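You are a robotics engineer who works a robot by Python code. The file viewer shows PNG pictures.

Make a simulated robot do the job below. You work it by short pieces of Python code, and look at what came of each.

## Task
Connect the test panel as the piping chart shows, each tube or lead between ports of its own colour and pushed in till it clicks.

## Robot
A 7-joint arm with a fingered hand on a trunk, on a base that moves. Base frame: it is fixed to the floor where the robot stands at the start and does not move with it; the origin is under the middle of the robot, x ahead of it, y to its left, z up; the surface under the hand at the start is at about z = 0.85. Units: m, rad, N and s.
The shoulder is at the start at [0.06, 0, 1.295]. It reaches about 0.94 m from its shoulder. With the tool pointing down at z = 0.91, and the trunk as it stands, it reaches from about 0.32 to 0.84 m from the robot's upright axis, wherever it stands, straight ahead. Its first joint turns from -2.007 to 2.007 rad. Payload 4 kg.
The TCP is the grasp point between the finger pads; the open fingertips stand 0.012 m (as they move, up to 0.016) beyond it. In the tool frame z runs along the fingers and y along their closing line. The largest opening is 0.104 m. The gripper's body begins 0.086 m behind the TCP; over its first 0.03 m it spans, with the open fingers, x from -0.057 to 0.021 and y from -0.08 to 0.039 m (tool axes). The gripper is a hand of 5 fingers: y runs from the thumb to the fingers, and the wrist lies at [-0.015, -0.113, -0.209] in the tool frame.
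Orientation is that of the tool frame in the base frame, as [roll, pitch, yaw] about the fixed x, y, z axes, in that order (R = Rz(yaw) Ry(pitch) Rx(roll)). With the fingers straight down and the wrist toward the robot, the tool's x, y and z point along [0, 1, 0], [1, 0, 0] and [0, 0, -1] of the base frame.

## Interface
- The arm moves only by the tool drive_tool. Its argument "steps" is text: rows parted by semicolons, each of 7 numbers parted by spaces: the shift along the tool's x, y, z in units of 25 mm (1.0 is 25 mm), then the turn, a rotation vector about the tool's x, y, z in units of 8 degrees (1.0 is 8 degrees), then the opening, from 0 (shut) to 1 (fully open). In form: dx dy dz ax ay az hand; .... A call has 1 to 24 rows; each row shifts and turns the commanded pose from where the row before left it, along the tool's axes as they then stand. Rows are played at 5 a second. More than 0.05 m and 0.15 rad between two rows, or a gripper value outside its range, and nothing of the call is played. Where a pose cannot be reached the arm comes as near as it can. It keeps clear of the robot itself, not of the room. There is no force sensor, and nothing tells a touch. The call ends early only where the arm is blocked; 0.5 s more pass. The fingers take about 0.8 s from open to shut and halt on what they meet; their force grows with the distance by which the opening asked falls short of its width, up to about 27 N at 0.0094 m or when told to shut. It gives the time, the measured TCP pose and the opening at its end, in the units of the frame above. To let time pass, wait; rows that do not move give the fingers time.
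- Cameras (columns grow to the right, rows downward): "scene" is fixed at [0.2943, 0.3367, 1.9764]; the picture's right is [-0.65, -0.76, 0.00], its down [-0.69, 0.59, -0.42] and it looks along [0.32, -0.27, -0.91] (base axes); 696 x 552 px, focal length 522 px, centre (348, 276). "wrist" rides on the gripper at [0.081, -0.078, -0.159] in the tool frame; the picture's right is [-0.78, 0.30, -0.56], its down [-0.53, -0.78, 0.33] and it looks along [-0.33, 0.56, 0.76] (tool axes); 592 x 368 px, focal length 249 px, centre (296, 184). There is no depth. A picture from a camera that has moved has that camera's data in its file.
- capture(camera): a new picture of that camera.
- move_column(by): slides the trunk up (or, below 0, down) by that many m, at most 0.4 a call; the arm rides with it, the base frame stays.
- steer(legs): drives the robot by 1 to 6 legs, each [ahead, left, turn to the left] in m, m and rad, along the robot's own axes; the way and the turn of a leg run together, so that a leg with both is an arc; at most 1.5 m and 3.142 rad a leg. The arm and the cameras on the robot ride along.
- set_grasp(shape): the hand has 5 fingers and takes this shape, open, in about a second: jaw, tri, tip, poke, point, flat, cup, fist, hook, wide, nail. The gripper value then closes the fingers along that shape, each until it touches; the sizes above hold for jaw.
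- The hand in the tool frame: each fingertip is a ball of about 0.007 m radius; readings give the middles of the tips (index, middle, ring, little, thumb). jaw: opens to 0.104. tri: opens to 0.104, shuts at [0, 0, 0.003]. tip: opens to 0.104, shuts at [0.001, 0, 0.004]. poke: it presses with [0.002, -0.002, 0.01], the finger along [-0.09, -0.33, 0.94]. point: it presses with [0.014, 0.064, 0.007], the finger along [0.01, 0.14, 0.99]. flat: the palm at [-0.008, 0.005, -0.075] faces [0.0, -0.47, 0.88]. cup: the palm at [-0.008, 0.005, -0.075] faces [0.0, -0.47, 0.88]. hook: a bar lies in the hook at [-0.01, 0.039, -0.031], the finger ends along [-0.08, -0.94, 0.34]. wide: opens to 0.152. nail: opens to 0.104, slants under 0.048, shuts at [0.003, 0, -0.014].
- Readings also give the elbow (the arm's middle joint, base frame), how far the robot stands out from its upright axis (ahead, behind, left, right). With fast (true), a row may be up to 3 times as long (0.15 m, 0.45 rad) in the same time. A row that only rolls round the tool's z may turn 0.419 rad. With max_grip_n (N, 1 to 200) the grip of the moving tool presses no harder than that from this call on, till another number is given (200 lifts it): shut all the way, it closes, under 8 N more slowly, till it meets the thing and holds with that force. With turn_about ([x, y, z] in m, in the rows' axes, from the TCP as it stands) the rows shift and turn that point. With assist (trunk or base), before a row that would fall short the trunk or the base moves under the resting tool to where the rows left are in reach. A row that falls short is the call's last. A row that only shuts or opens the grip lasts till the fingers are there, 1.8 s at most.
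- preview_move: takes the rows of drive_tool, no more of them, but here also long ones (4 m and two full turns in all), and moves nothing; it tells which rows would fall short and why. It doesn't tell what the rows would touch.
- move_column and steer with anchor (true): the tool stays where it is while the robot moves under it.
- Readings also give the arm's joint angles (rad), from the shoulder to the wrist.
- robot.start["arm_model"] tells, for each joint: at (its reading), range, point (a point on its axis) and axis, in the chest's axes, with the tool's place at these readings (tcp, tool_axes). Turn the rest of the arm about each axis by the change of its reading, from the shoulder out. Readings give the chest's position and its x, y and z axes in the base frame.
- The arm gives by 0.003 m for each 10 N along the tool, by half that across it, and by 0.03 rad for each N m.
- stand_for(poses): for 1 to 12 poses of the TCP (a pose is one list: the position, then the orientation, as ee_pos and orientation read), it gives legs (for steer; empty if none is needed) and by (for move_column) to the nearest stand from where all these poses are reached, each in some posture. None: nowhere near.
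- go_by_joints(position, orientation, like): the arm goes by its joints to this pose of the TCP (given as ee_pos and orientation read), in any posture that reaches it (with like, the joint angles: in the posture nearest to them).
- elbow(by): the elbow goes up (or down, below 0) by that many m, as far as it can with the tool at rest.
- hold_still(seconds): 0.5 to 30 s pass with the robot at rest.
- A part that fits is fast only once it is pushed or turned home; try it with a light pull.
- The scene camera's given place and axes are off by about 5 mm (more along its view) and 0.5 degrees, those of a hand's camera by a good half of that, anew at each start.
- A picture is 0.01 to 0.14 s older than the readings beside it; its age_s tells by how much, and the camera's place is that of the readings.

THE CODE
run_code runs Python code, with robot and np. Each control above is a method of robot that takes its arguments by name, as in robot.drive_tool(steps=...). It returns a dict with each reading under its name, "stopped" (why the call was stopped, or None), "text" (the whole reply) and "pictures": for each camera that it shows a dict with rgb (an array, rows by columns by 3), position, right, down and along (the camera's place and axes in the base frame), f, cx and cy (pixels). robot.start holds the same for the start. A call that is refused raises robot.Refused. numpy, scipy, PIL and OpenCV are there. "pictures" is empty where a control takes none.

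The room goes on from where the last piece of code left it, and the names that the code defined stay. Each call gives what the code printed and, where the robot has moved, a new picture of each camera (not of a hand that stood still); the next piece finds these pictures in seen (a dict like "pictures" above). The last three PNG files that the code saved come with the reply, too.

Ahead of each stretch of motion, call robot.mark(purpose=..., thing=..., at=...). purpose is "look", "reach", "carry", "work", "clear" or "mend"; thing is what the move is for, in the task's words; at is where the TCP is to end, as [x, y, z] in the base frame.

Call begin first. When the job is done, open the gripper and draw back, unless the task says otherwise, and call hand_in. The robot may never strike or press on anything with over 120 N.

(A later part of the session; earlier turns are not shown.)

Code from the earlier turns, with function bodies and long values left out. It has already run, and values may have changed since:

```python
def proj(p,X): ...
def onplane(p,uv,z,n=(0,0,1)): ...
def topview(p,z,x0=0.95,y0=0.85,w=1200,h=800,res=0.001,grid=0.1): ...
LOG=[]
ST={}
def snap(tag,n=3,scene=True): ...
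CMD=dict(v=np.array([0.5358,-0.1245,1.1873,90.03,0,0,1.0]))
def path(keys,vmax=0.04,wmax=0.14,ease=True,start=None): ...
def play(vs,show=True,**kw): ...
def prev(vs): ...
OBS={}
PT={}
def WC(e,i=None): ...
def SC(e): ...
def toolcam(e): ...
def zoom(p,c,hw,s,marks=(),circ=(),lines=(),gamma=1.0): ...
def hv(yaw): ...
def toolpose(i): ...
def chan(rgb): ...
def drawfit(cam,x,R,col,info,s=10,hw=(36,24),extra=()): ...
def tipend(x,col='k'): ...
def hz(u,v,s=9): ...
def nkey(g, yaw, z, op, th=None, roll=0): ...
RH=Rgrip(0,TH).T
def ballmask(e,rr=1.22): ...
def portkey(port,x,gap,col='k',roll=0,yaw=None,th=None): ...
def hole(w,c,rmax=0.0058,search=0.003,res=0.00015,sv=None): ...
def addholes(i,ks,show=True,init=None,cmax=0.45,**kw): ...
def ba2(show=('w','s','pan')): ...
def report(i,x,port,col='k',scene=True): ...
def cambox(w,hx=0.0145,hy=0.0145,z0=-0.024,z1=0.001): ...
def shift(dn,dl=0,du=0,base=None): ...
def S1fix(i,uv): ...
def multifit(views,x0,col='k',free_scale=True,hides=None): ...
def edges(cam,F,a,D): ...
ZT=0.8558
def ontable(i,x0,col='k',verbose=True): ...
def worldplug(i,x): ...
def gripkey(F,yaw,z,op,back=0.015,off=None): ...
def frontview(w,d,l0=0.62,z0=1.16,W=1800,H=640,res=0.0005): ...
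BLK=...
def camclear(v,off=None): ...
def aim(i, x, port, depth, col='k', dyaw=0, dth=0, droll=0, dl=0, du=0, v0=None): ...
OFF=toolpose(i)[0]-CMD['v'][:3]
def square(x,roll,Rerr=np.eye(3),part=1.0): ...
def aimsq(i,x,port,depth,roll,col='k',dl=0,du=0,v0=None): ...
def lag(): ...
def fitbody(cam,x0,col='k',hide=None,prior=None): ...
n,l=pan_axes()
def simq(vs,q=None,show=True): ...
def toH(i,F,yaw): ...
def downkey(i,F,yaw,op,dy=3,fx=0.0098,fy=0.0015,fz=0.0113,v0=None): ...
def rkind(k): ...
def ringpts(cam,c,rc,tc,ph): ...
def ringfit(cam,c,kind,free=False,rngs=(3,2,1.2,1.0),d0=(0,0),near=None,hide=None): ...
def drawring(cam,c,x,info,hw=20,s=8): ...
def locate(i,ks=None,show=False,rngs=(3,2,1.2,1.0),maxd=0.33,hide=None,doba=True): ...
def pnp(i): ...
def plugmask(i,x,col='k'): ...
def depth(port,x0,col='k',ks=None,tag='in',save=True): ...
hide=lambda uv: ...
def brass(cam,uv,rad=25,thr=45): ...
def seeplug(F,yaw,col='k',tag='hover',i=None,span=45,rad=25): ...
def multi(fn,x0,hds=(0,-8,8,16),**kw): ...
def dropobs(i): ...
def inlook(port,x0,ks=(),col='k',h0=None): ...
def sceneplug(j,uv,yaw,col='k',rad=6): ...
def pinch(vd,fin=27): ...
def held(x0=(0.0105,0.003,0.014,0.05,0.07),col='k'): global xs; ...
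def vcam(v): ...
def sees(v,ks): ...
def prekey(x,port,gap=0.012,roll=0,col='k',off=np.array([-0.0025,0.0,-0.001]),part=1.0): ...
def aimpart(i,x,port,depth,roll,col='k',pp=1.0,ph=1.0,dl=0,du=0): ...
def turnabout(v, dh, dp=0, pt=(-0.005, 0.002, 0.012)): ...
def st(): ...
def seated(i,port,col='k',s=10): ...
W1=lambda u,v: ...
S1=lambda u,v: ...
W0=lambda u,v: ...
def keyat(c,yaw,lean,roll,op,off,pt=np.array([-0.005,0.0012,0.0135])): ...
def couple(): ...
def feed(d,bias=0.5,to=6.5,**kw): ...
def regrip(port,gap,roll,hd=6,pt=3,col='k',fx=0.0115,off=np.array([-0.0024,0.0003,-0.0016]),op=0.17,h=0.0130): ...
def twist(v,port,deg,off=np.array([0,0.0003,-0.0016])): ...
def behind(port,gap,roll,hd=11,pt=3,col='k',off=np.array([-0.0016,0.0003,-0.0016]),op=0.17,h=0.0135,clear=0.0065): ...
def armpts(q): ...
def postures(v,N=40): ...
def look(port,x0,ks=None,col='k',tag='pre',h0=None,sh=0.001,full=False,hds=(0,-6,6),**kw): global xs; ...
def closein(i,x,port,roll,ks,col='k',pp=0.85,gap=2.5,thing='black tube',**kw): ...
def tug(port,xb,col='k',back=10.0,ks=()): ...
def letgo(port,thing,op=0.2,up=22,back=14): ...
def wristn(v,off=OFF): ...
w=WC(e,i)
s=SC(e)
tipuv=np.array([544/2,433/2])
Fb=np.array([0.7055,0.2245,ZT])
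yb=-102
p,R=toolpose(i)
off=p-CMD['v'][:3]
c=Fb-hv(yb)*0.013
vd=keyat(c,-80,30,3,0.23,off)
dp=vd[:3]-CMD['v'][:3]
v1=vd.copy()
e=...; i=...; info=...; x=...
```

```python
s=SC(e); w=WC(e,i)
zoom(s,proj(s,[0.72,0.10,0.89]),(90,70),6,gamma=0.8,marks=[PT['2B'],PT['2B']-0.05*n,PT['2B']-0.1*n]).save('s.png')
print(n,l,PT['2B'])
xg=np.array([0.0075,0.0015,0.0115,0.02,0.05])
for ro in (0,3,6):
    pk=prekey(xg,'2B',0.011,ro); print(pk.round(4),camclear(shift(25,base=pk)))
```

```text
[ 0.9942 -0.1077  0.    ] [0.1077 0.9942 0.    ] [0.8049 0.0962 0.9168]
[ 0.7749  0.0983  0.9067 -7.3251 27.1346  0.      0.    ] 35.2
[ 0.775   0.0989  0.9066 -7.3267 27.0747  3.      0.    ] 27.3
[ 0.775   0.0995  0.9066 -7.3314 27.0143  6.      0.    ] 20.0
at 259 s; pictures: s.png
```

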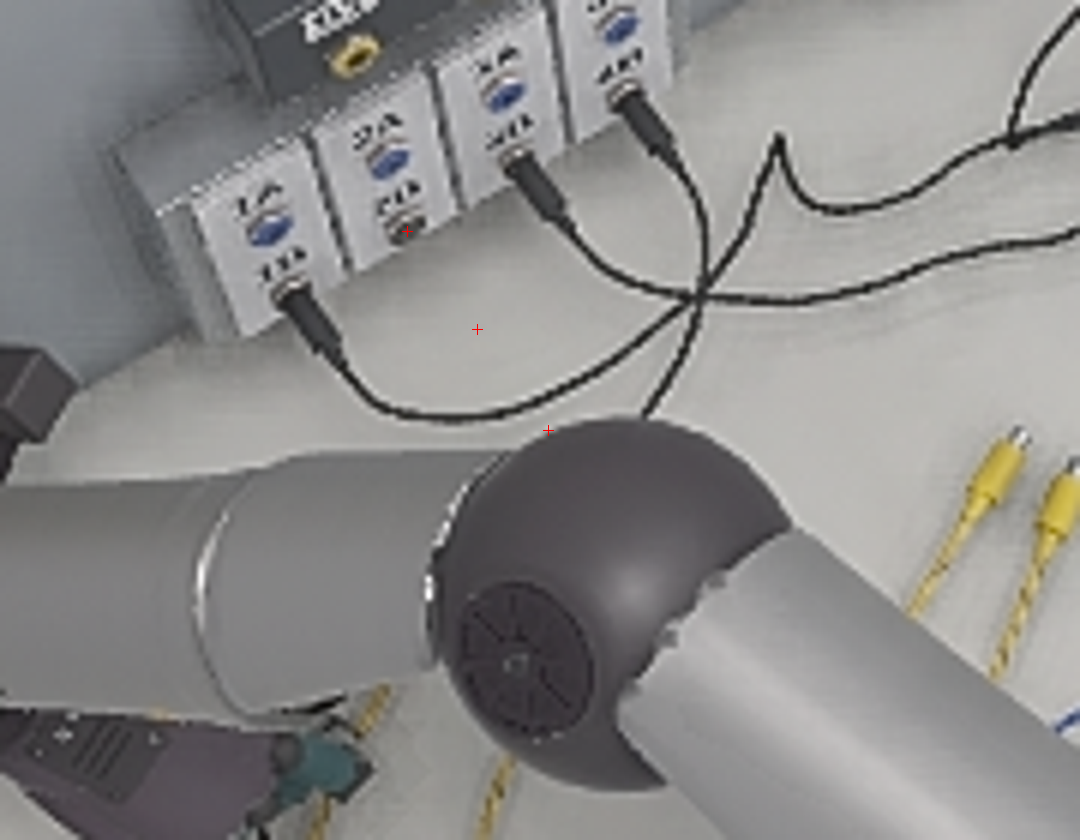

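```python
v0=CMD['v'].copy()
pk=prekey(xg,'2B',0.012,3)
keys=[[0.710,0.229,0.868,-79,30,3,0],[0.705,0.20,0.915,-55,30,3,0],[0.72,0.135,0.94,-22,28,3,0],[0.752,0.103,0.928,-8,27,3,0],pk]
vs=path(keys,vmax=0.03); prev(vs); simq(vs)
print([wristn(v)[0] for v in vs]); print([camclear(v) for v in vs])
```

```text
13 rows: every row is in reach
fingertips at the last pose, as now bent (base frame): [[0.768, 0.091, 0.918], [0.738, 0.103, 0.952], [0.721, 0.108, 0.951], [0.708, 0.11, 0.951], [0.767, 0.111, 0.92]]
[  0.711   0.23    0.86  -79.587  30.      3.   ] [-0.16  1.57  0.7   0.68  2.21 -1.83  0.67] 0.0
[  0.708   0.224   0.885 -74.763  30.      3.   ] [-0.14  1.47  0.67  0.83  2.21 -1.8   0.64] 0.0
[  0.706   0.215   0.899 -67.35   30.      3.   ] [-0.13  1.38  0.62  0.97  2.2  -1.73  0.58] 0.0
[  0.705   0.207   0.909 -59.937  30.      3.   ] [-0.12  1.3   0.58  1.1   2.17 -1.66  0.52] 0.0
[  0.705   0.196   0.918 -52.527  29.979   3.   ] [-0.11  1.23  0.55  1.22  2.13 -1.59  0.45] 0.0
[  0.706   0.183   0.926 -45.134  29.708   3.   ] [-0.09  1.17  0.53  1.33  2.08 -1.51  0.39] 0.0
[  0.709   0.169   0.933 -37.764  29.219   3.   ] [-0.06  1.1   0.51  1.43  2.01 -1.43  0.31] 0.0
[  0.714   0.153   0.938 -30.406  28.633   3.   ] [-0.03  1.05  0.5   1.52  1.94 -1.34  0.24] 0.0
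[  0.719   0.137   0.94  -23.045  28.071   3.   ] [ 0.02  1.01  0.48  1.6   1.86 -1.25  0.17] 0.0
[  0.729   0.121   0.938 -15.679  27.547   3.   ] [ 0.06  0.99  0.47  1.65  1.76 -1.16  0.1 ] 0.0
[ 0.747  0.105  0.931 -8.733 27.039  3.   ] [ 0.11  0.99  0.45  1.65  1.67 -1.06  0.02] 0.0
[ 0.768  0.099  0.914 -7.389 27.028  3.   ] [ 0.11  1.06  0.43  1.58  1.63 -1.04 -0.02] 0.0
[ 0.774  0.099  0.907 -7.327 27.075  3.   ] [ 0.11  1.08  0.43  1.55  1.63 -1.04 -0.02] 0.0
[np.float64(0.744), np.float64(0.73), np.float64(0.71), np.float64(0.69), np.float64(0.671), np.float64(0.654), np.float64(0.64), np.float64(0.629), np.float64(0.62), np.float64(0.617), np.float64(0.624), np.float64(0.643), np.float64(0.649)]
[np.float64(31.0), np.float64(34.9), np.float64(40.8), np.float64(49.7), np.float64(59.6), np.float64(69.0), np.float64(77.7), np.float64(86.0), np.float64(94.0), np.float64(84.9), np.float64(65.5), np.float64(42.6), np.float64(36.9)]
at 259 s; pictures: scene, wrist
```

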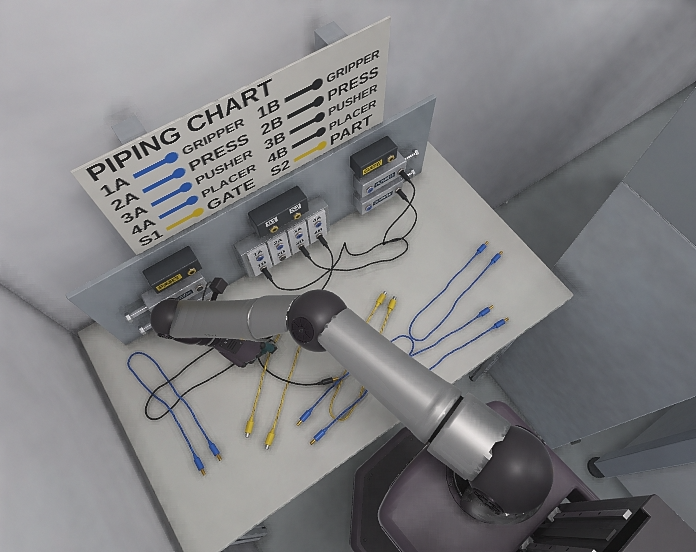

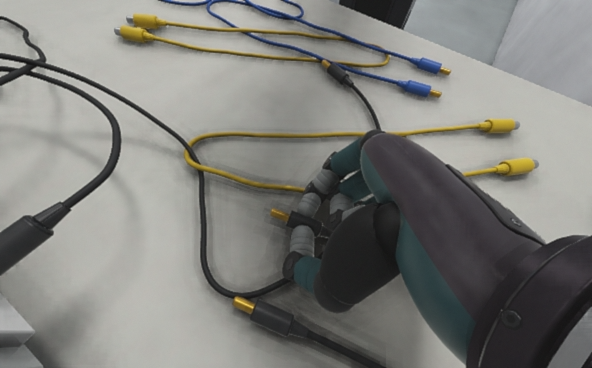

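```python
robot.mark(purpose='carry',thing='black tube to port 2B',at=[float(a) for a in pk[:3]])
play(vs,max_grip_n=20)
xs=np.array([0.0065,0.001,0.0105,0,0.03])
i,x,d=look('2B',np.array([0.0065,0.001,0.0105,0.0,0.03]),['1A','2A','3A','2B'],sh=0.002)
```

```text
t 261.7 pos [0.7714 0.0979 0.9042] err mm [-2.6 -1.1 -2.4] deg [ 0.12  0.49 -0.17] open 0.0044 q [ 0.22  1.13  0.59  1.55  1.52 -1.15 -0.03] elb [0.507, 0.0527, 1.3521] chest [0.1417, 0.1201, 1.2034]
fit [ 6.7  2.1 11.9] [0.3 9.7] {'end': (5, 0.0), 'body': (6, -0.04), 'front': (6, 0.14), 'tip': (16, -0.21), 'rim': (5, 0.04), 'rear': (6, 0.09)}
resid {'1A': [0.0, -0.1], '2A': [-0.2, -0.0], '3A': [0.2, 0.2], '2B': [-0.1, 0.1]} nz [-1.1  1.1  0.7  0.7  0.3 -0.2]
tip end - hole (in, left, up) mm [-13.3   1.1   1.3]  heading/pitch deg [-1.5  6.4]
 with own rim: [-13.3   1.1   1.3]
 tips [[-3.6, -7.5, 14.3], [-6.5, 11.5, 14.0]] height at pinch 9.9 op 0.0044 lag [-2.4 -1.4 -2.4]
at 262 s; pictures: scene, wrist, fit.png
```

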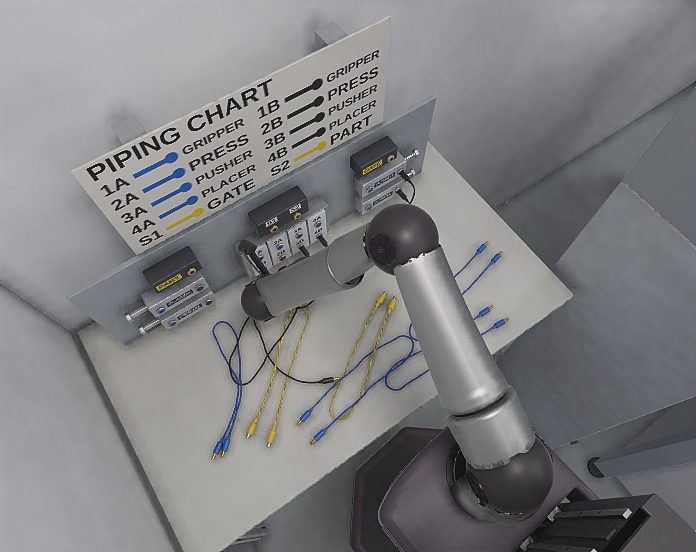

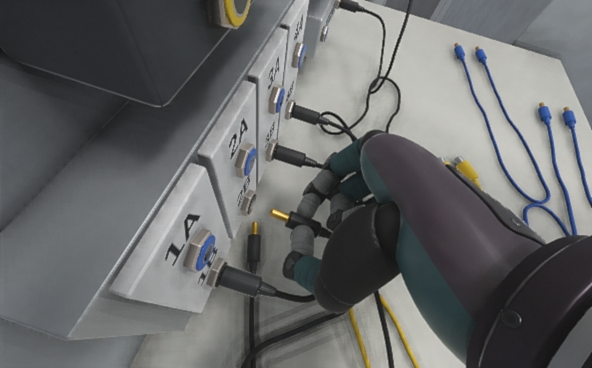

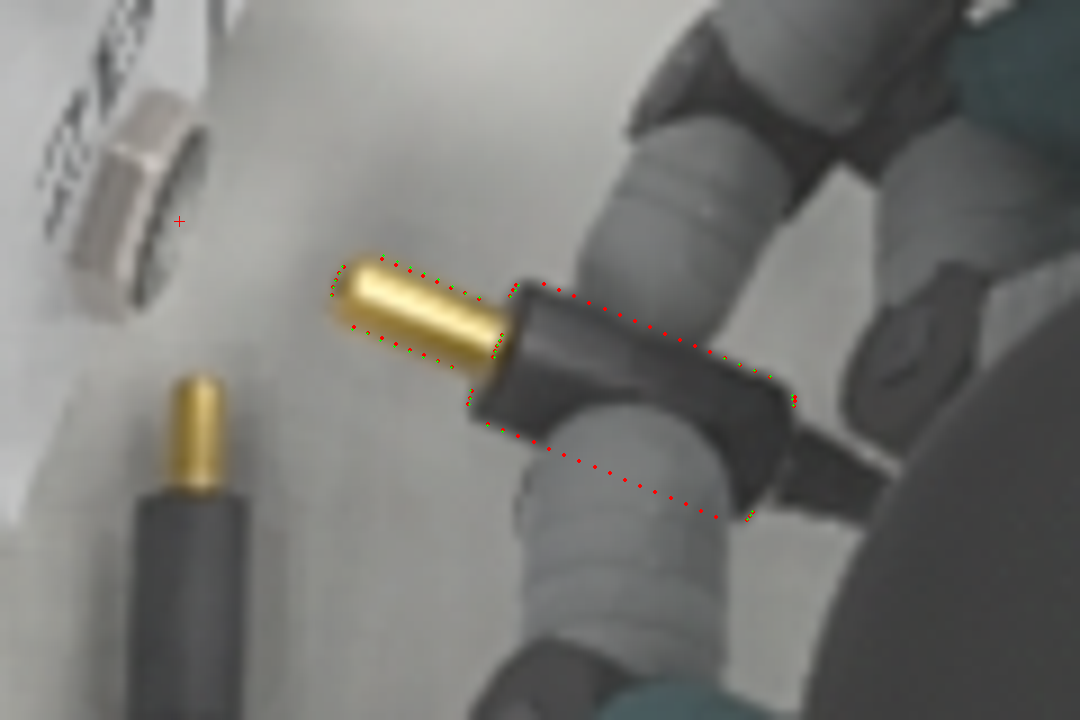

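```python
i,x,d=closein(i,x,'2B',3,['1A','2A','3A','2B'])
```

```text
[ 0.7835  0.0964  0.9071 -6.2113 22.0952  3.      0.    ] camera room 18.1
fit [ 6.7  2.  11.5] [ 0.5 10.2] {'end': (5, 0.04), 'body': (6, -0.07), 'front': (6, 0.14), 'tip': (16, -0.11), 'rim': (5, 0.02), 'rear': (6, 0.07)}
resid {'2A': [-0.1, -0.1], '3A': [-0.0, -0.0], '2B': [0.1, -0.0]} nz [-0.2 -1.6 -0.  -0.4 -0.   0. ]
tip end - hole (in, left, up) mm [-2.3  0.1  0.3]  heading/pitch deg [0.1 2.3]
 with own rim: [-2.3  0.   0.3]
 tips [[-3.6, -7.5, 14.3], [-6.5, 11.5, 14.0]] height at pinch 9.4 op 0.0043 lag [-1.9 -0.5 -1.1]
at 263 s; pictures: scene, wrist, fit.png
```

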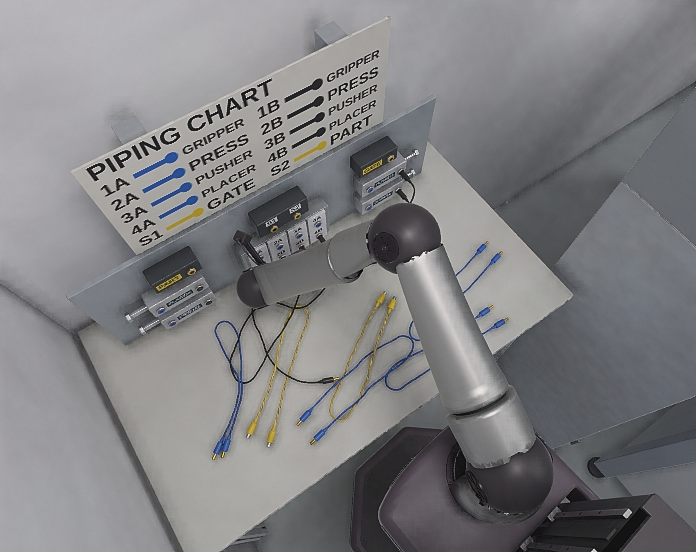

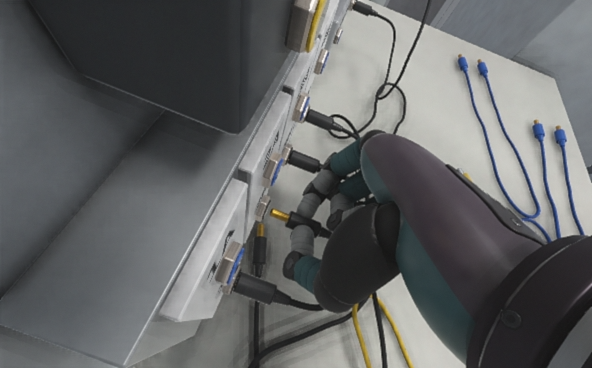

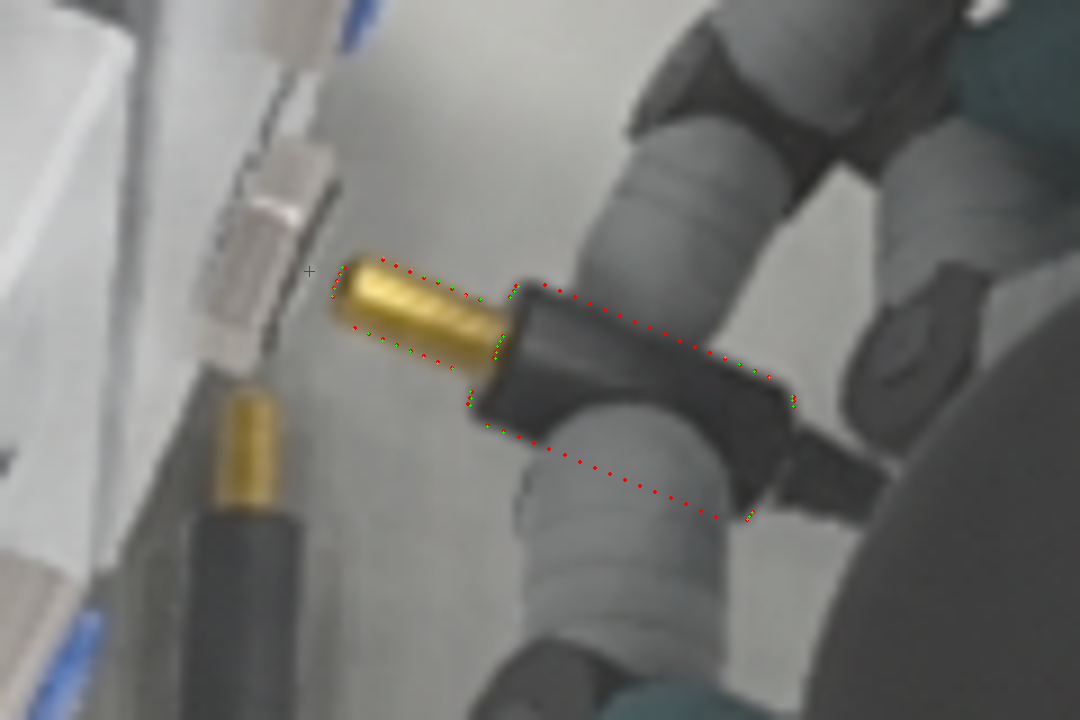

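```python
feed(d,bias=0.3,to=5.5,show=False); st()
i,xb,d=inlook('2B',x)
```

```text
lag [-2.2 -1.5 -2.1] pos [774.2 178.6 904.2] tips [[-3.6, -7.5, 14.3], [-6.5, 11.5, 14.0]] op 0.0043
in hand [ 6.3  2.  11.5] [ 1.  10.9] tips [[-3.6, -7.5, 14.3], [-6.5, 11.5, 14.0]] lag [-2.2 -1.5 -2.1] op 0.0043
tip end - hole (in, left, up) mm [ 2.6 -0.9 -0.7]  heading/pitch deg [0.5 3.1]
body gap mm 10.8
at 264 s; pictures: scene, wrist, fit.png
```

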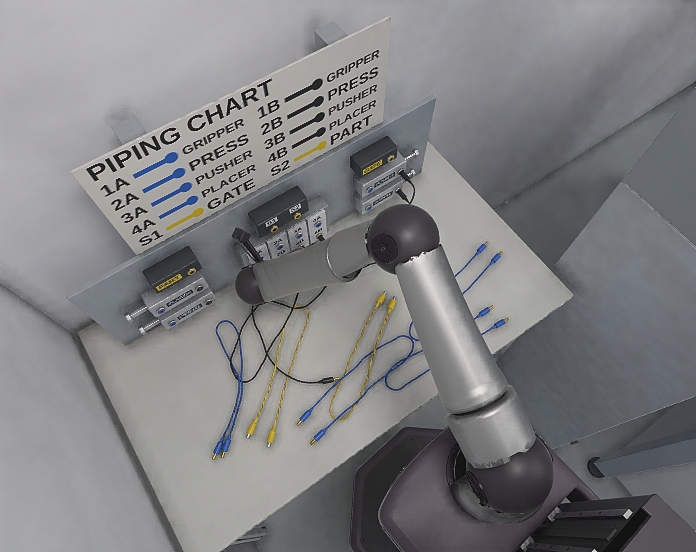

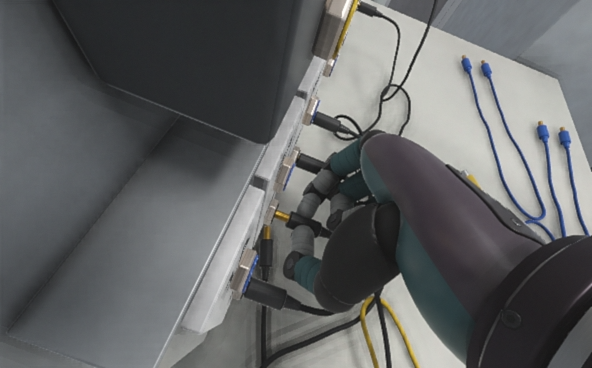

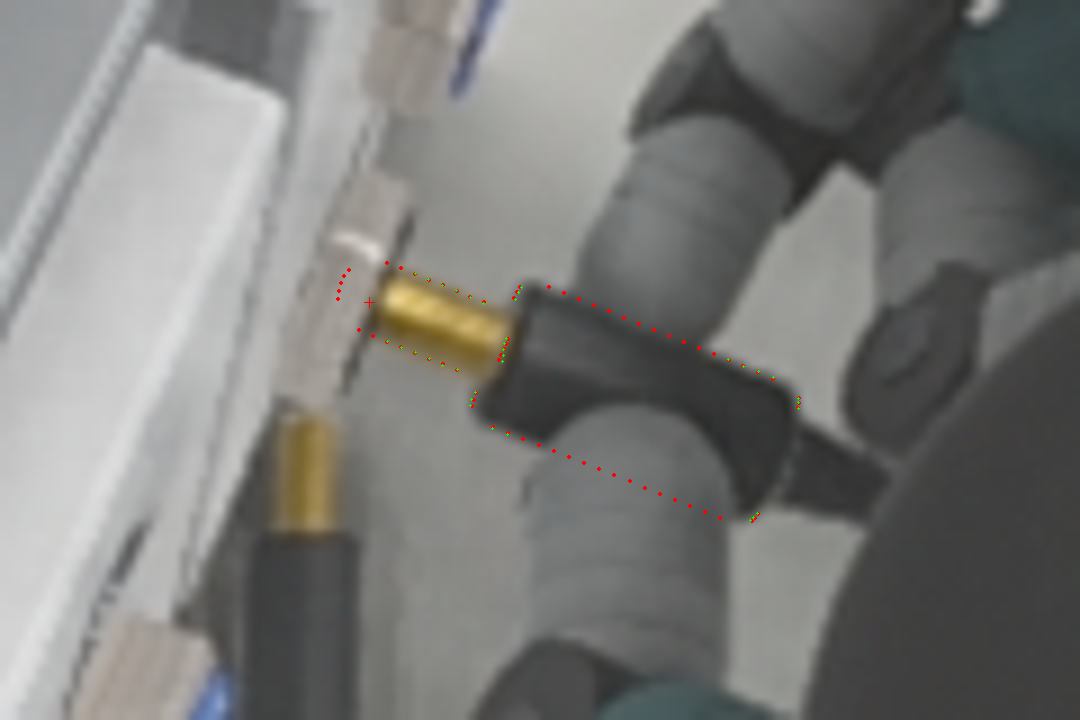

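```python
print(couple(), camclear(shift(14)))
```

```text
[ 0.0159 -0.3049] 14.8
at 264 s; pictures: none, as the robot has not moved
```

```python
def stroke(gap,extra=8,dh=0,dp=0,dl=0,du=0,cpk=5,**kw):
    cp=couple(); b=CMD['v'].copy(); out=[]
    for f,c_,r_ in ((0.25,0.2,0.5),(0.5,0.45,1),(0.78,0.75,1),(1,1,1)):
        v=turnabout(b,dh*r_,dp*r_,pt=(0.012,0.002,0.012)) if (dh or dp) else b
        out.append(shift((gap+extra)*f,dl*r_+cp[0]*cpk*c_,du*r_+cp[1]*cpk*c_,base=v))
    play(out,show=False,**kw); st()
stroke(10.8,7.5,dh=2,dp=1,dl=0.5,du=0.4)
x0=xb.copy(); x0[0]-=0.001
i,xb,d=inlook('2B',x0)
```

```text
lag [-8.9 -1.6  0.3] pos [785.5 179.5 905.7] tips [[-3.6, -7.5, 14.3], [-8.9, 12.6, 14.2]] op 0.0053
in hand [ 3.3  1.3 11.6] [ 2.6 10.9] tips [[-3.6, -7.5, 14.3], [-8.9, 12.6, 14.2]] lag [-8.9 -1.6  0.3] op 0.0053
tip end - hole (in, left, up) mm [12.6 -0.3 -0.1]  heading/pitch deg [0.2 1.8]
body gap mm 0.9
at 265 s; pictures: scene, wrist, fit.png
```

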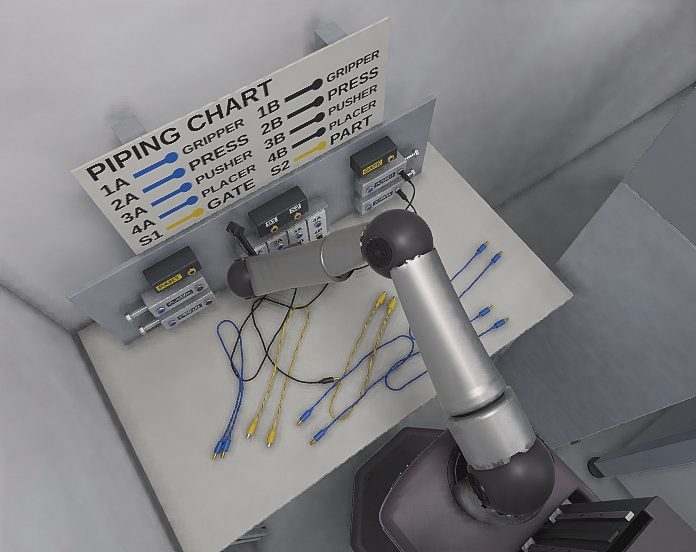

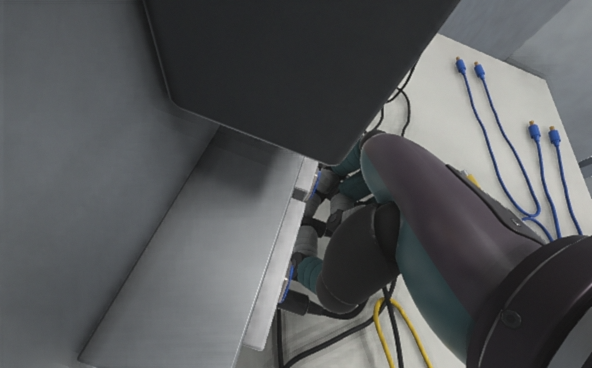

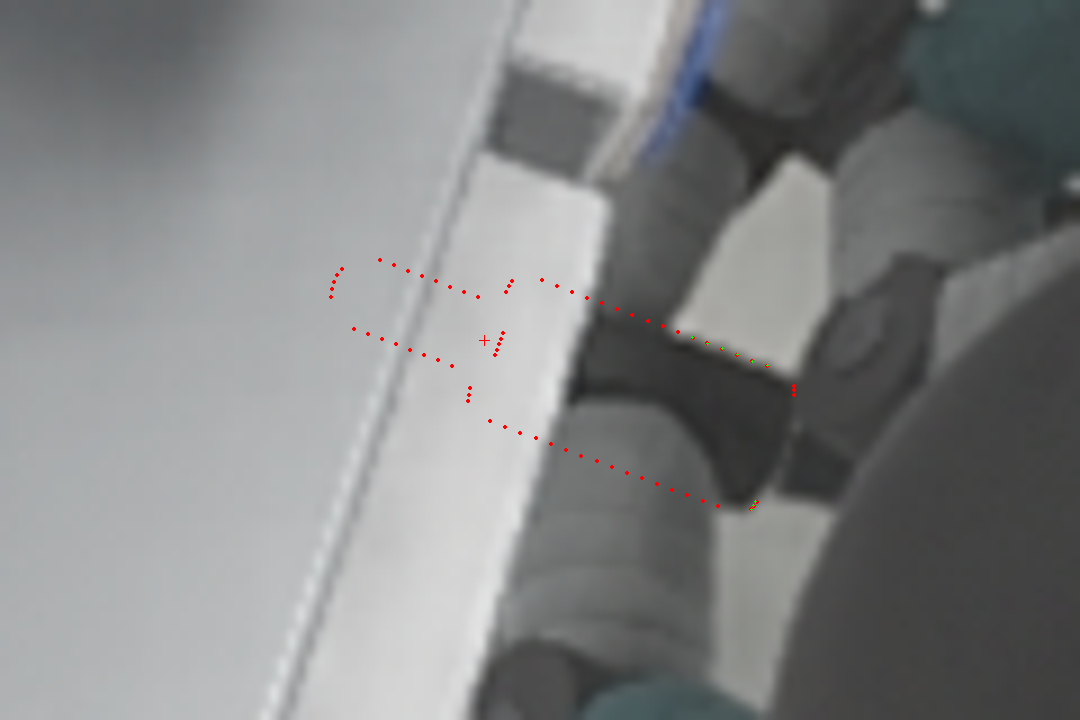

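```python
i,xc,d=tug('2B',xb)
```

```text
lag [-0.6 -1.  -0.9] pos [783.8 180.  906.2] tips [[-2.7, -8.4, 13.1], [-7.2, 12.2, 13.7]] op 0.0048
in hand [ 5.   2.  11.7] [ 3.4 10.8] tips [[-2.7, -8.4, 13.1], [-7.2, 12.2, 13.7]] lag [-0.6 -1.  -0.9] op 0.0048
tip end - hole (in, left, up) mm [12.6  0.9 -0.2]  heading/pitch deg [1.1 1.9]
body gap mm 0.8
at 266 s; pictures: scene, wrist, fit.png
```

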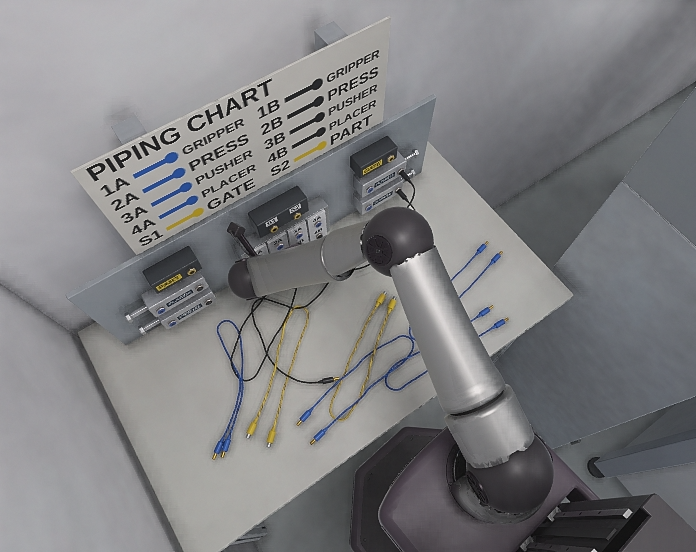

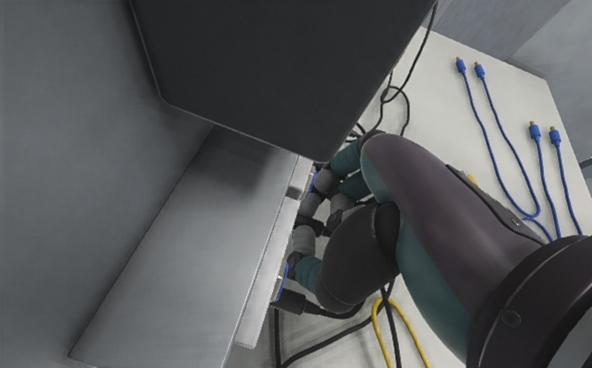

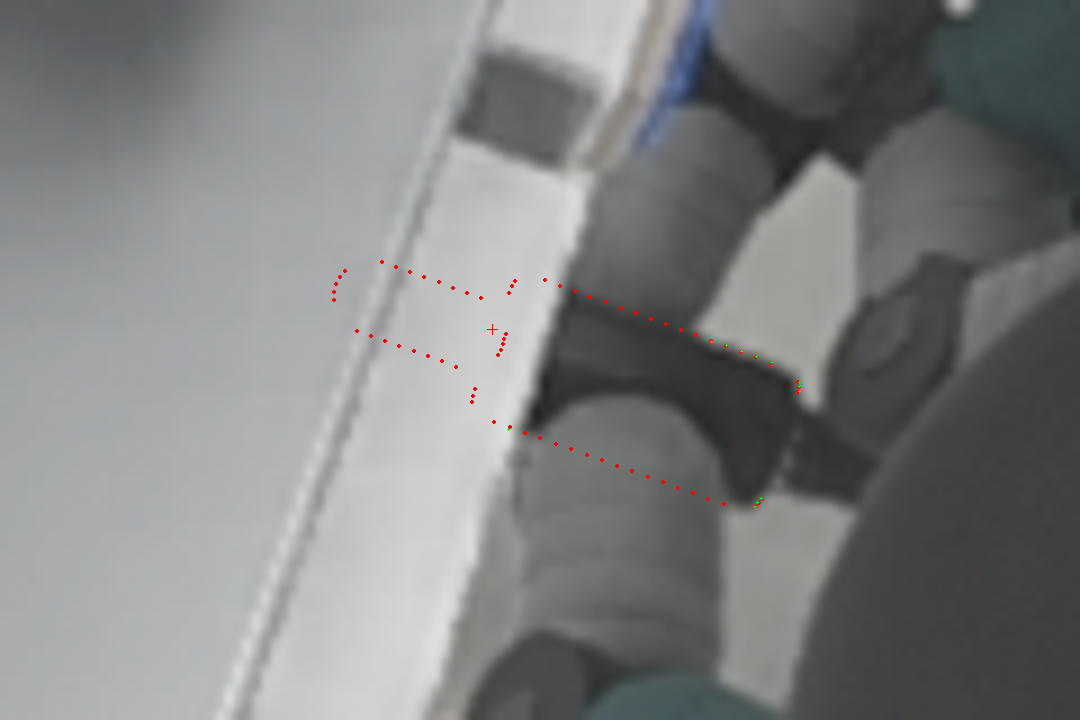

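```python
j=[k for k,e_ in enumerate(LOG) if e_['tag']=='pre2B'][0]
w=WC(LOG[j],j)
topview(w,ZT,x0=0.86,y0=0.36,w=1000,h=800,res=0.0003,grid=0.05).save('tv.png')
e=snap('now'); s=SC(e)
topview(s,0.853,x0=0.95,y0=0.7,w=1200,h=900,res=0.0007,grid=0.1).save('s.png')
print(onplane(w,[254.5,235],ZT),onplane(w,[254.5,222],ZT),onplane(w,[253,262],ZT))
```

```text
[0.8037 0.0984 0.8558] [0.807  0.0862 0.8558] [0.7987 0.1221 0.8558]
at 266 s; pictures: tv.png, s.png
```

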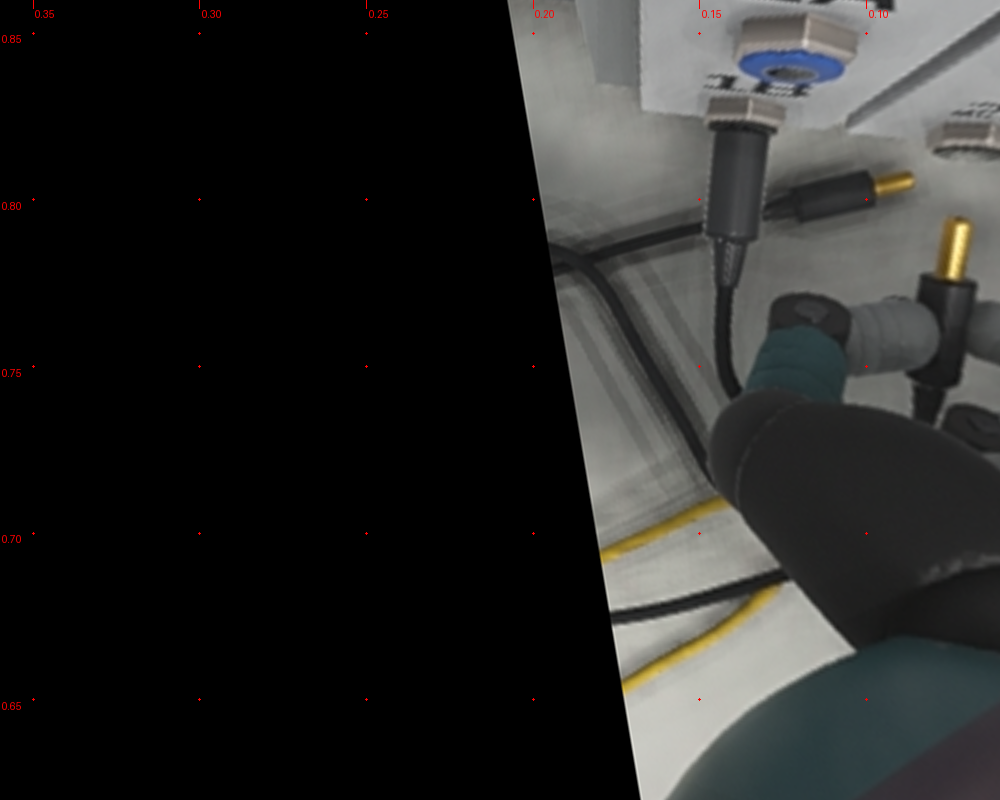

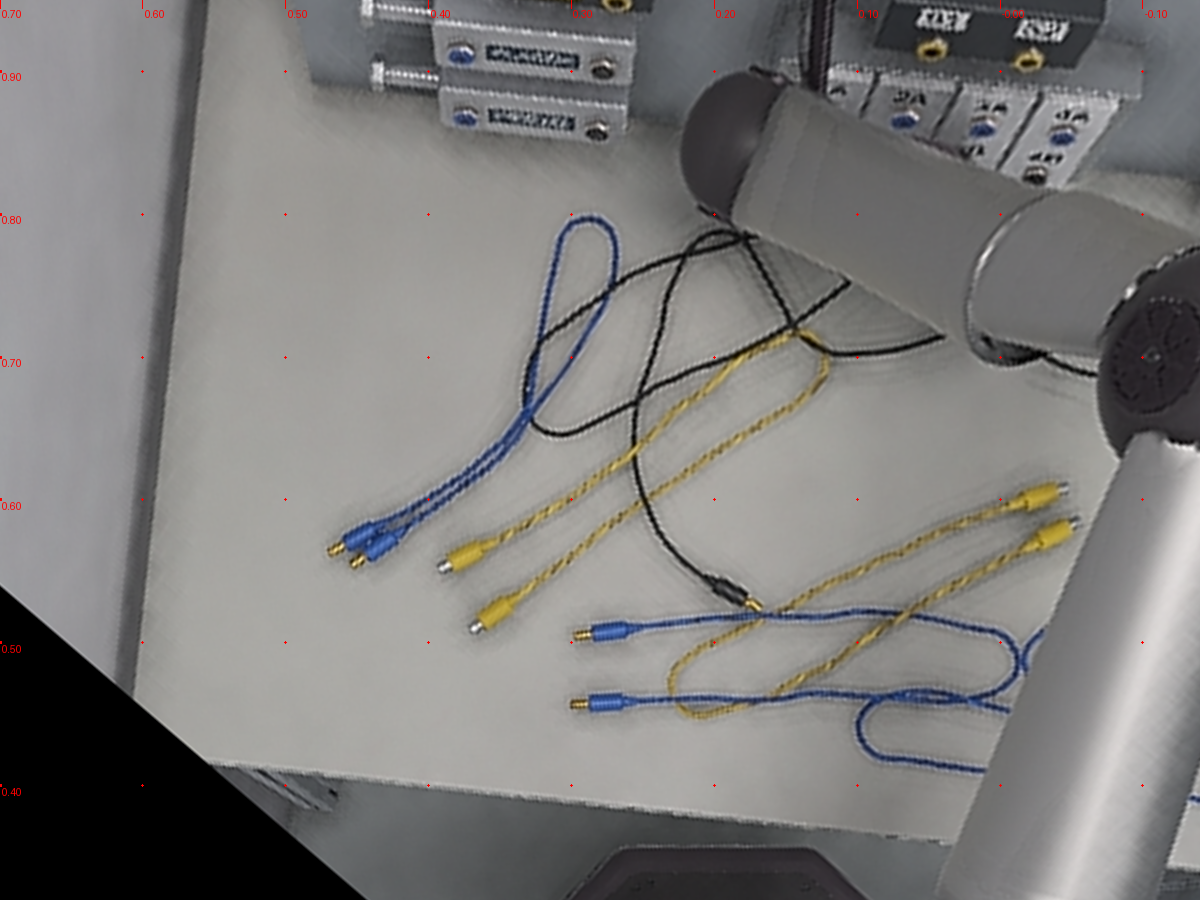

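```python
c=np.array([0.762,0.243,0.857])
for yw in (-60,-50,-40):
    for ln in (30,35):
        for ro in (-8,0,5):
            v=keyat(c,yw,ln,ro,0.15,OFF); print(yw,ln,ro,camclear(v),wristn(v))
print(BLK)
s=SC(e); zoom(s,proj(s,[0.72,0.27,0.853]),(55,45),10,gamma=0.8).save('s.png')
```

```text
-60 30 -8 -16.2 [0.772 0.493 1.   ]
-60 30 0 -2.2 [0.755 0.48  1.017]
-60 30 5 -0.1 [0.744 0.472 1.026]
-60 35 -8 -16.5 [0.763 0.503 0.99 ]
-60 35 0 -2.5 [0.747 0.491 1.007]
-60 35 5 6.1 [0.736 0.483 1.016]
-50 30 -8 -15.2 [0.742 0.497 1.   ]
-50 30 0 -0.8 [0.728 0.482 1.017]
-50 30 5 5.7 [0.718 0.472 1.026]
-50 35 -8 -8.1 [0.732 0.506 0.99 ]
-50 35 0 7.8 [0.718 0.492 1.007]
-50 35 5 15.1 [0.709 0.482 1.016]
-40 30 -8 -4.0 [0.712 0.497 1.   ]
-40 30 0 9.8 [0.7   0.479 1.017]
-40 30 5 15.5 [0.692 0.467 1.026]
-40 35 -8 5.3 [0.7   0.503 0.99 ]
-40 35 0 21.4 [0.689 0.487 1.007]
-40 35 5 27.7 [0.681 0.475 1.016]
[(0.7955, 0.097, 0.216, 1.036, 1.086), (0.7955, -0.131, -0.033, 1.046, 1.086), (0.7955, 0.349, 0.447, 1.046, 1.086), (0.7955, 0.05, 0.265, 0.897, 1.012), (0.7955, -0.163, -0.04, 0.89, 1.015), (0.7955, 0.355, 0.48, 0.89, 1.015), (0.834, -0.26, 0.6, 0.85, 1.38)]
at 266 s; pictures: s.png
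```

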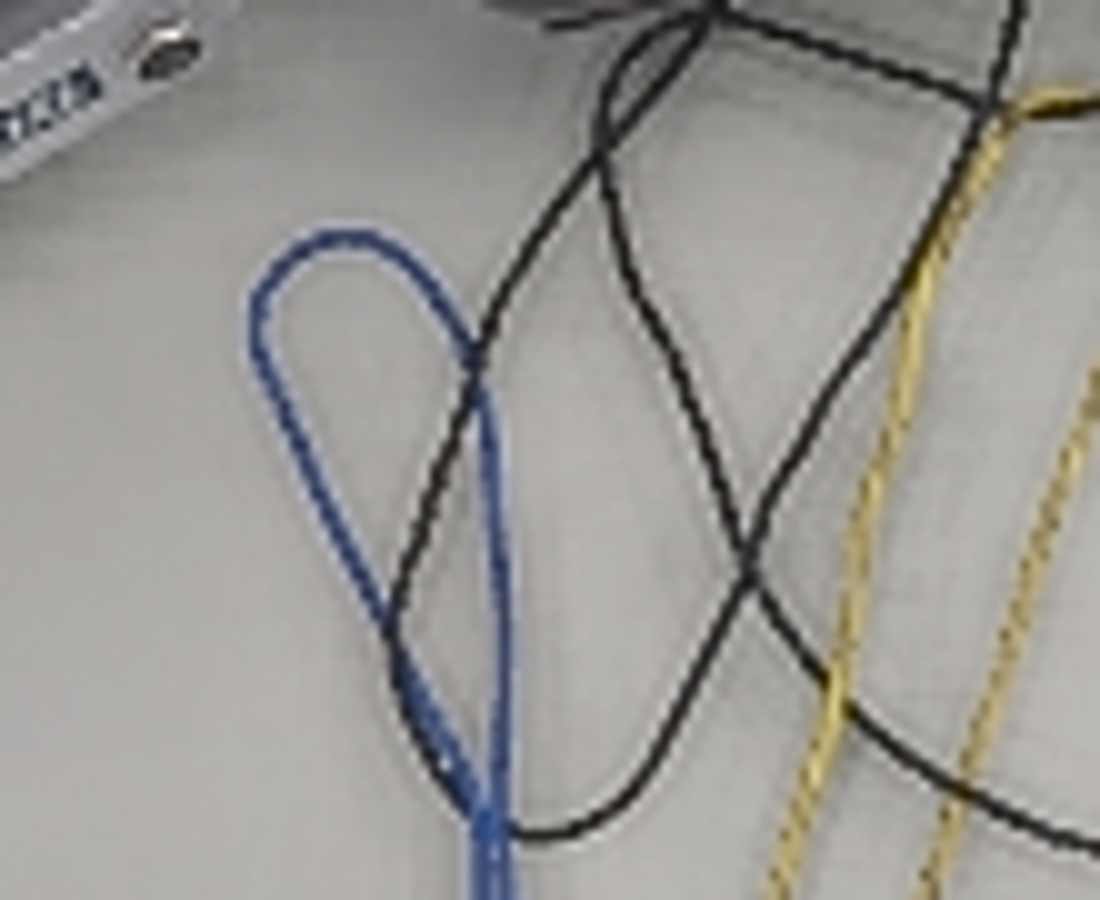

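```python
k1=letgo('2B','black tube',op=0.16,up=24,back=16)
hov=keyat([0.758,0.250,0.857+0.028],-46,35,0,0.15,OFF)
k2=np.array([0.745,0.135,0.965,-16,28,2,0.16]); k3=np.array([0.742,0.215,0.925,-40,34,0,0.15])
vs=path([k1,k2,k3,hov],vmax=0.035); print([camclear(v) for v in vs]); t=prev(vs)
if 'every row is in reach' in t and min(camclear(v) for v in vs)>6:
    robot.mark(purpose='reach',thing='black tube near its free plug',at=[float(a) for a in hov[:3]])
    play(vs); e=snap('hovK1tube'); i=len(LOG)-1; w=WC(e,i)
    topview(w,0.853,x0=0.86,y0=0.36,w=1000,h=800,res=0.0003,grid=0.05).save('tv.png')
    zoom(w,[300,220],(90,70),6,gamma=0.8).save('z.png')
```

```text
[np.float64(20.7), np.float64(43.2), np.float64(72.0), np.float64(85.1), np.float64(70.6), np.float64(58.0), np.float64(47.0), np.float64(33.8), np.float64(18.6), np.float64(13.5)]
10 rows: every row is in reach
fingertips at the last pose, as now bent (base frame): [[0.749, 0.238, 0.884], [0.736, 0.274, 0.913], [0.726, 0.288, 0.909], [0.717, 0.298, 0.908], [0.768, 0.262, 0.884]]
t 269.2 pos [0.7624 0.2409 0.8706] err mm [-2.1 -2.6 -1.7] deg [-0.06  0.05  0.11] open 0.0164 q [-0.27  1.51  0.6   0.78  1.92 -1.72  0.31] elb [0.5361, 0.2155, 1.2241] chest [0.1428, 0.1207, 1.2046]
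at 269 s; pictures: scene, wrist, tv.png, z.png
```

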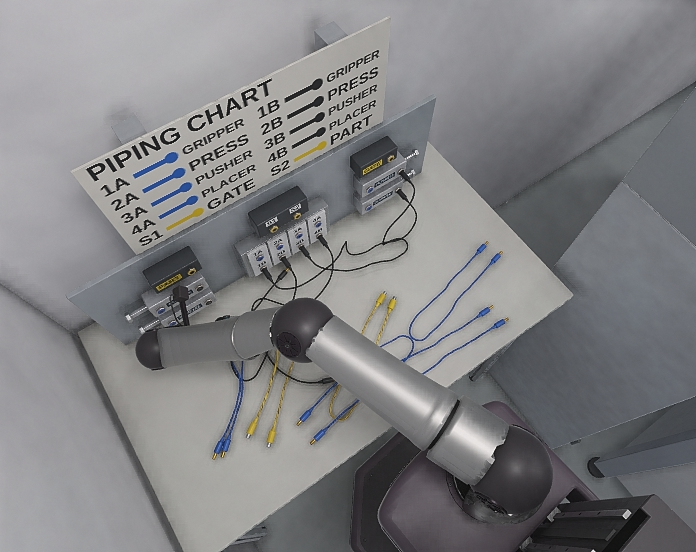

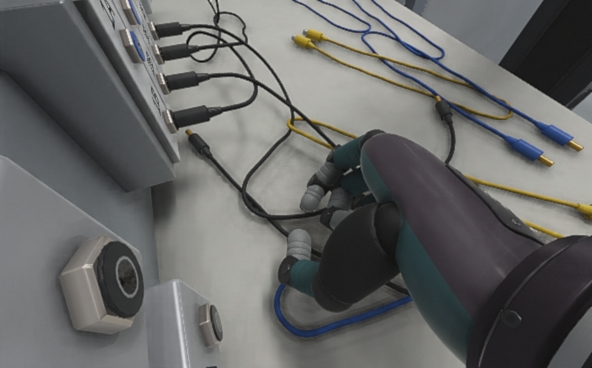

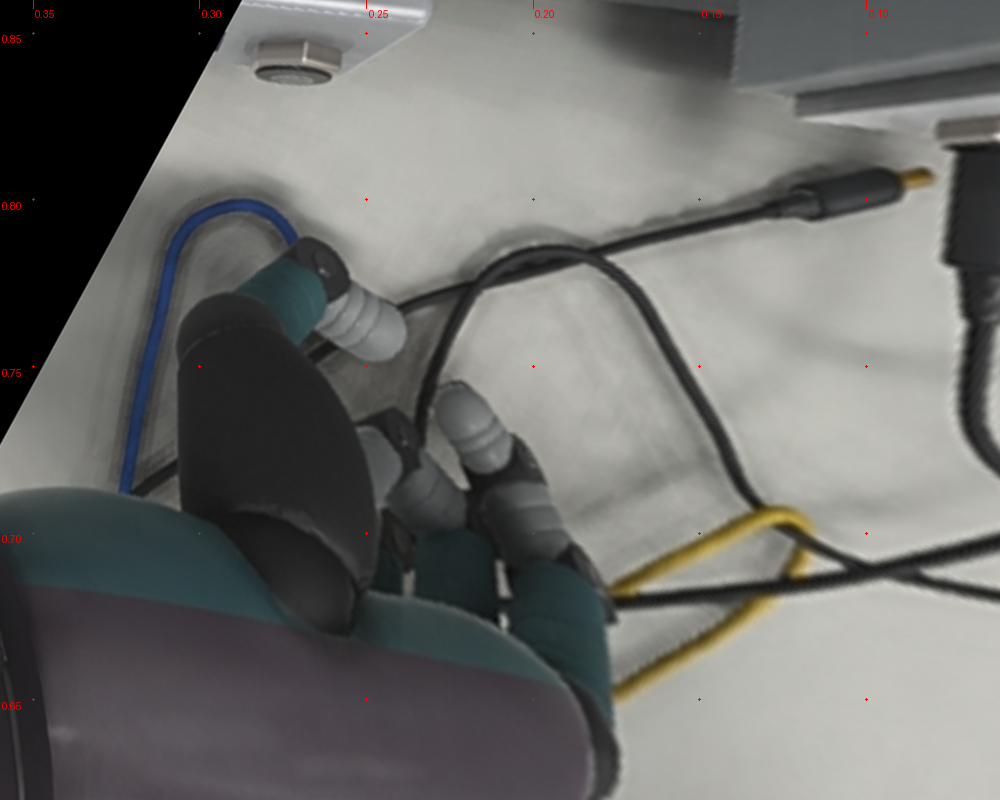

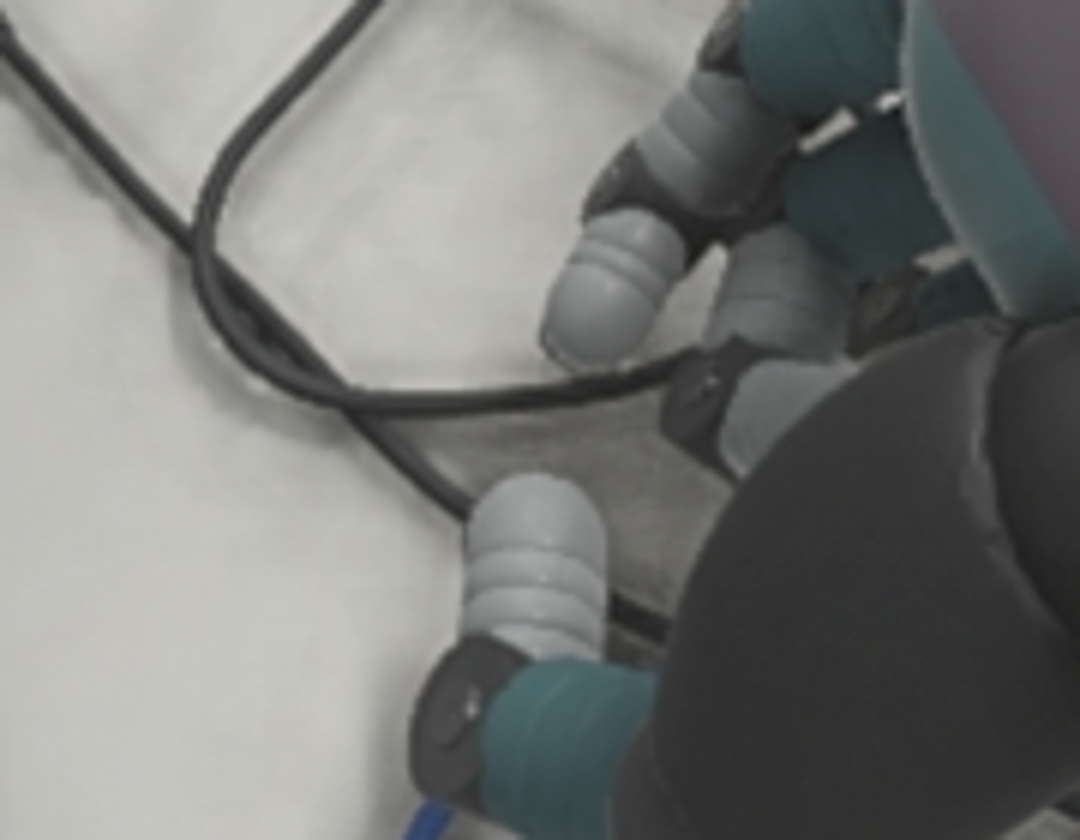

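```python
ims=locate(i,['LuB','LlB'],show=True,doba=False); print({k:(OBS[(i,'w',k)]-proj(w,PT[k])).round(1) for k in ('LuB','LlB') if (i,'w',k) in OBS})
ILB=i
seated(i,'2B').save('fit.png')
p,R=toolpose(i); off=p-CMD['v'][:3]
vd=keyat([0.7615,0.251,0.8565],-46,35,0,0.10,off); print(vd.round(4),camclear(vd))
robot.mark(purpose='reach',thing='black tube near its free plug',at=[float(a) for a in vd[:3]])
v1=vd.copy(); v1[2]+=0.009
play([v1,vd])
v=vd.copy(); v[6]=0; play([v],max_grip_n=12,show=False)
u=v.copy(); u[2]+=0.008; u2=v.copy(); u2[2]+=0.018; u2[:2]+=[-0.003,0.004]
robot.mark(purpose='mend',thing='black tube: draw its free plug out from under the valve block',at=[float(a) for a in u2[:3]])
play([u,u2])
e=snap('tubeheld'); i=len(LOG)-1; w=WC(e,i); zoom(w,[290,220],(90,70),6,gamma=0.8).save('z.png'); print((e['tips'][[0,4]]@RH*1e3).round(1))
```

```text
{'LuB': array([1.1, 0.1]), 'LlB': array([-0. ,  0.5])}
2B gap mm 0.4 [-1.2  0.8] {'rear': (6, 0.01), 'body': (32, -0.07)}
[  0.7679   0.246    0.8444 -46.      35.       0.       0.1   ] 14.6
t 270.2 pos [0.7668 0.2457 0.8454] err mm [-1.1 -0.3  1. ] deg [0.2  0.36 0.02] open 0.0098 q [-0.3   1.59  0.6   0.68  1.91 -1.71  0.28] elb [0.5344, 0.2222, 1.1998] chest [0.1424, 0.1207, 1.2048]
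t 272.8 pos [0.7621 0.2493 0.8598] err mm [-2.8 -0.7 -2.6] deg [-0.01  0.16  0.08] open 0.0001 q [-0.29  1.54  0.61  0.74  1.91 -1.72  0.31] elb [0.5347, 0.217, 1.2104] chest [0.1427, 0.1217, 1.2036]
[[-2.  -4.7 13.1]
 [-5.1  9.3 14.7]]
at 273 s; pictures: scene, wrist, rings.png, fit.png, z.png
```

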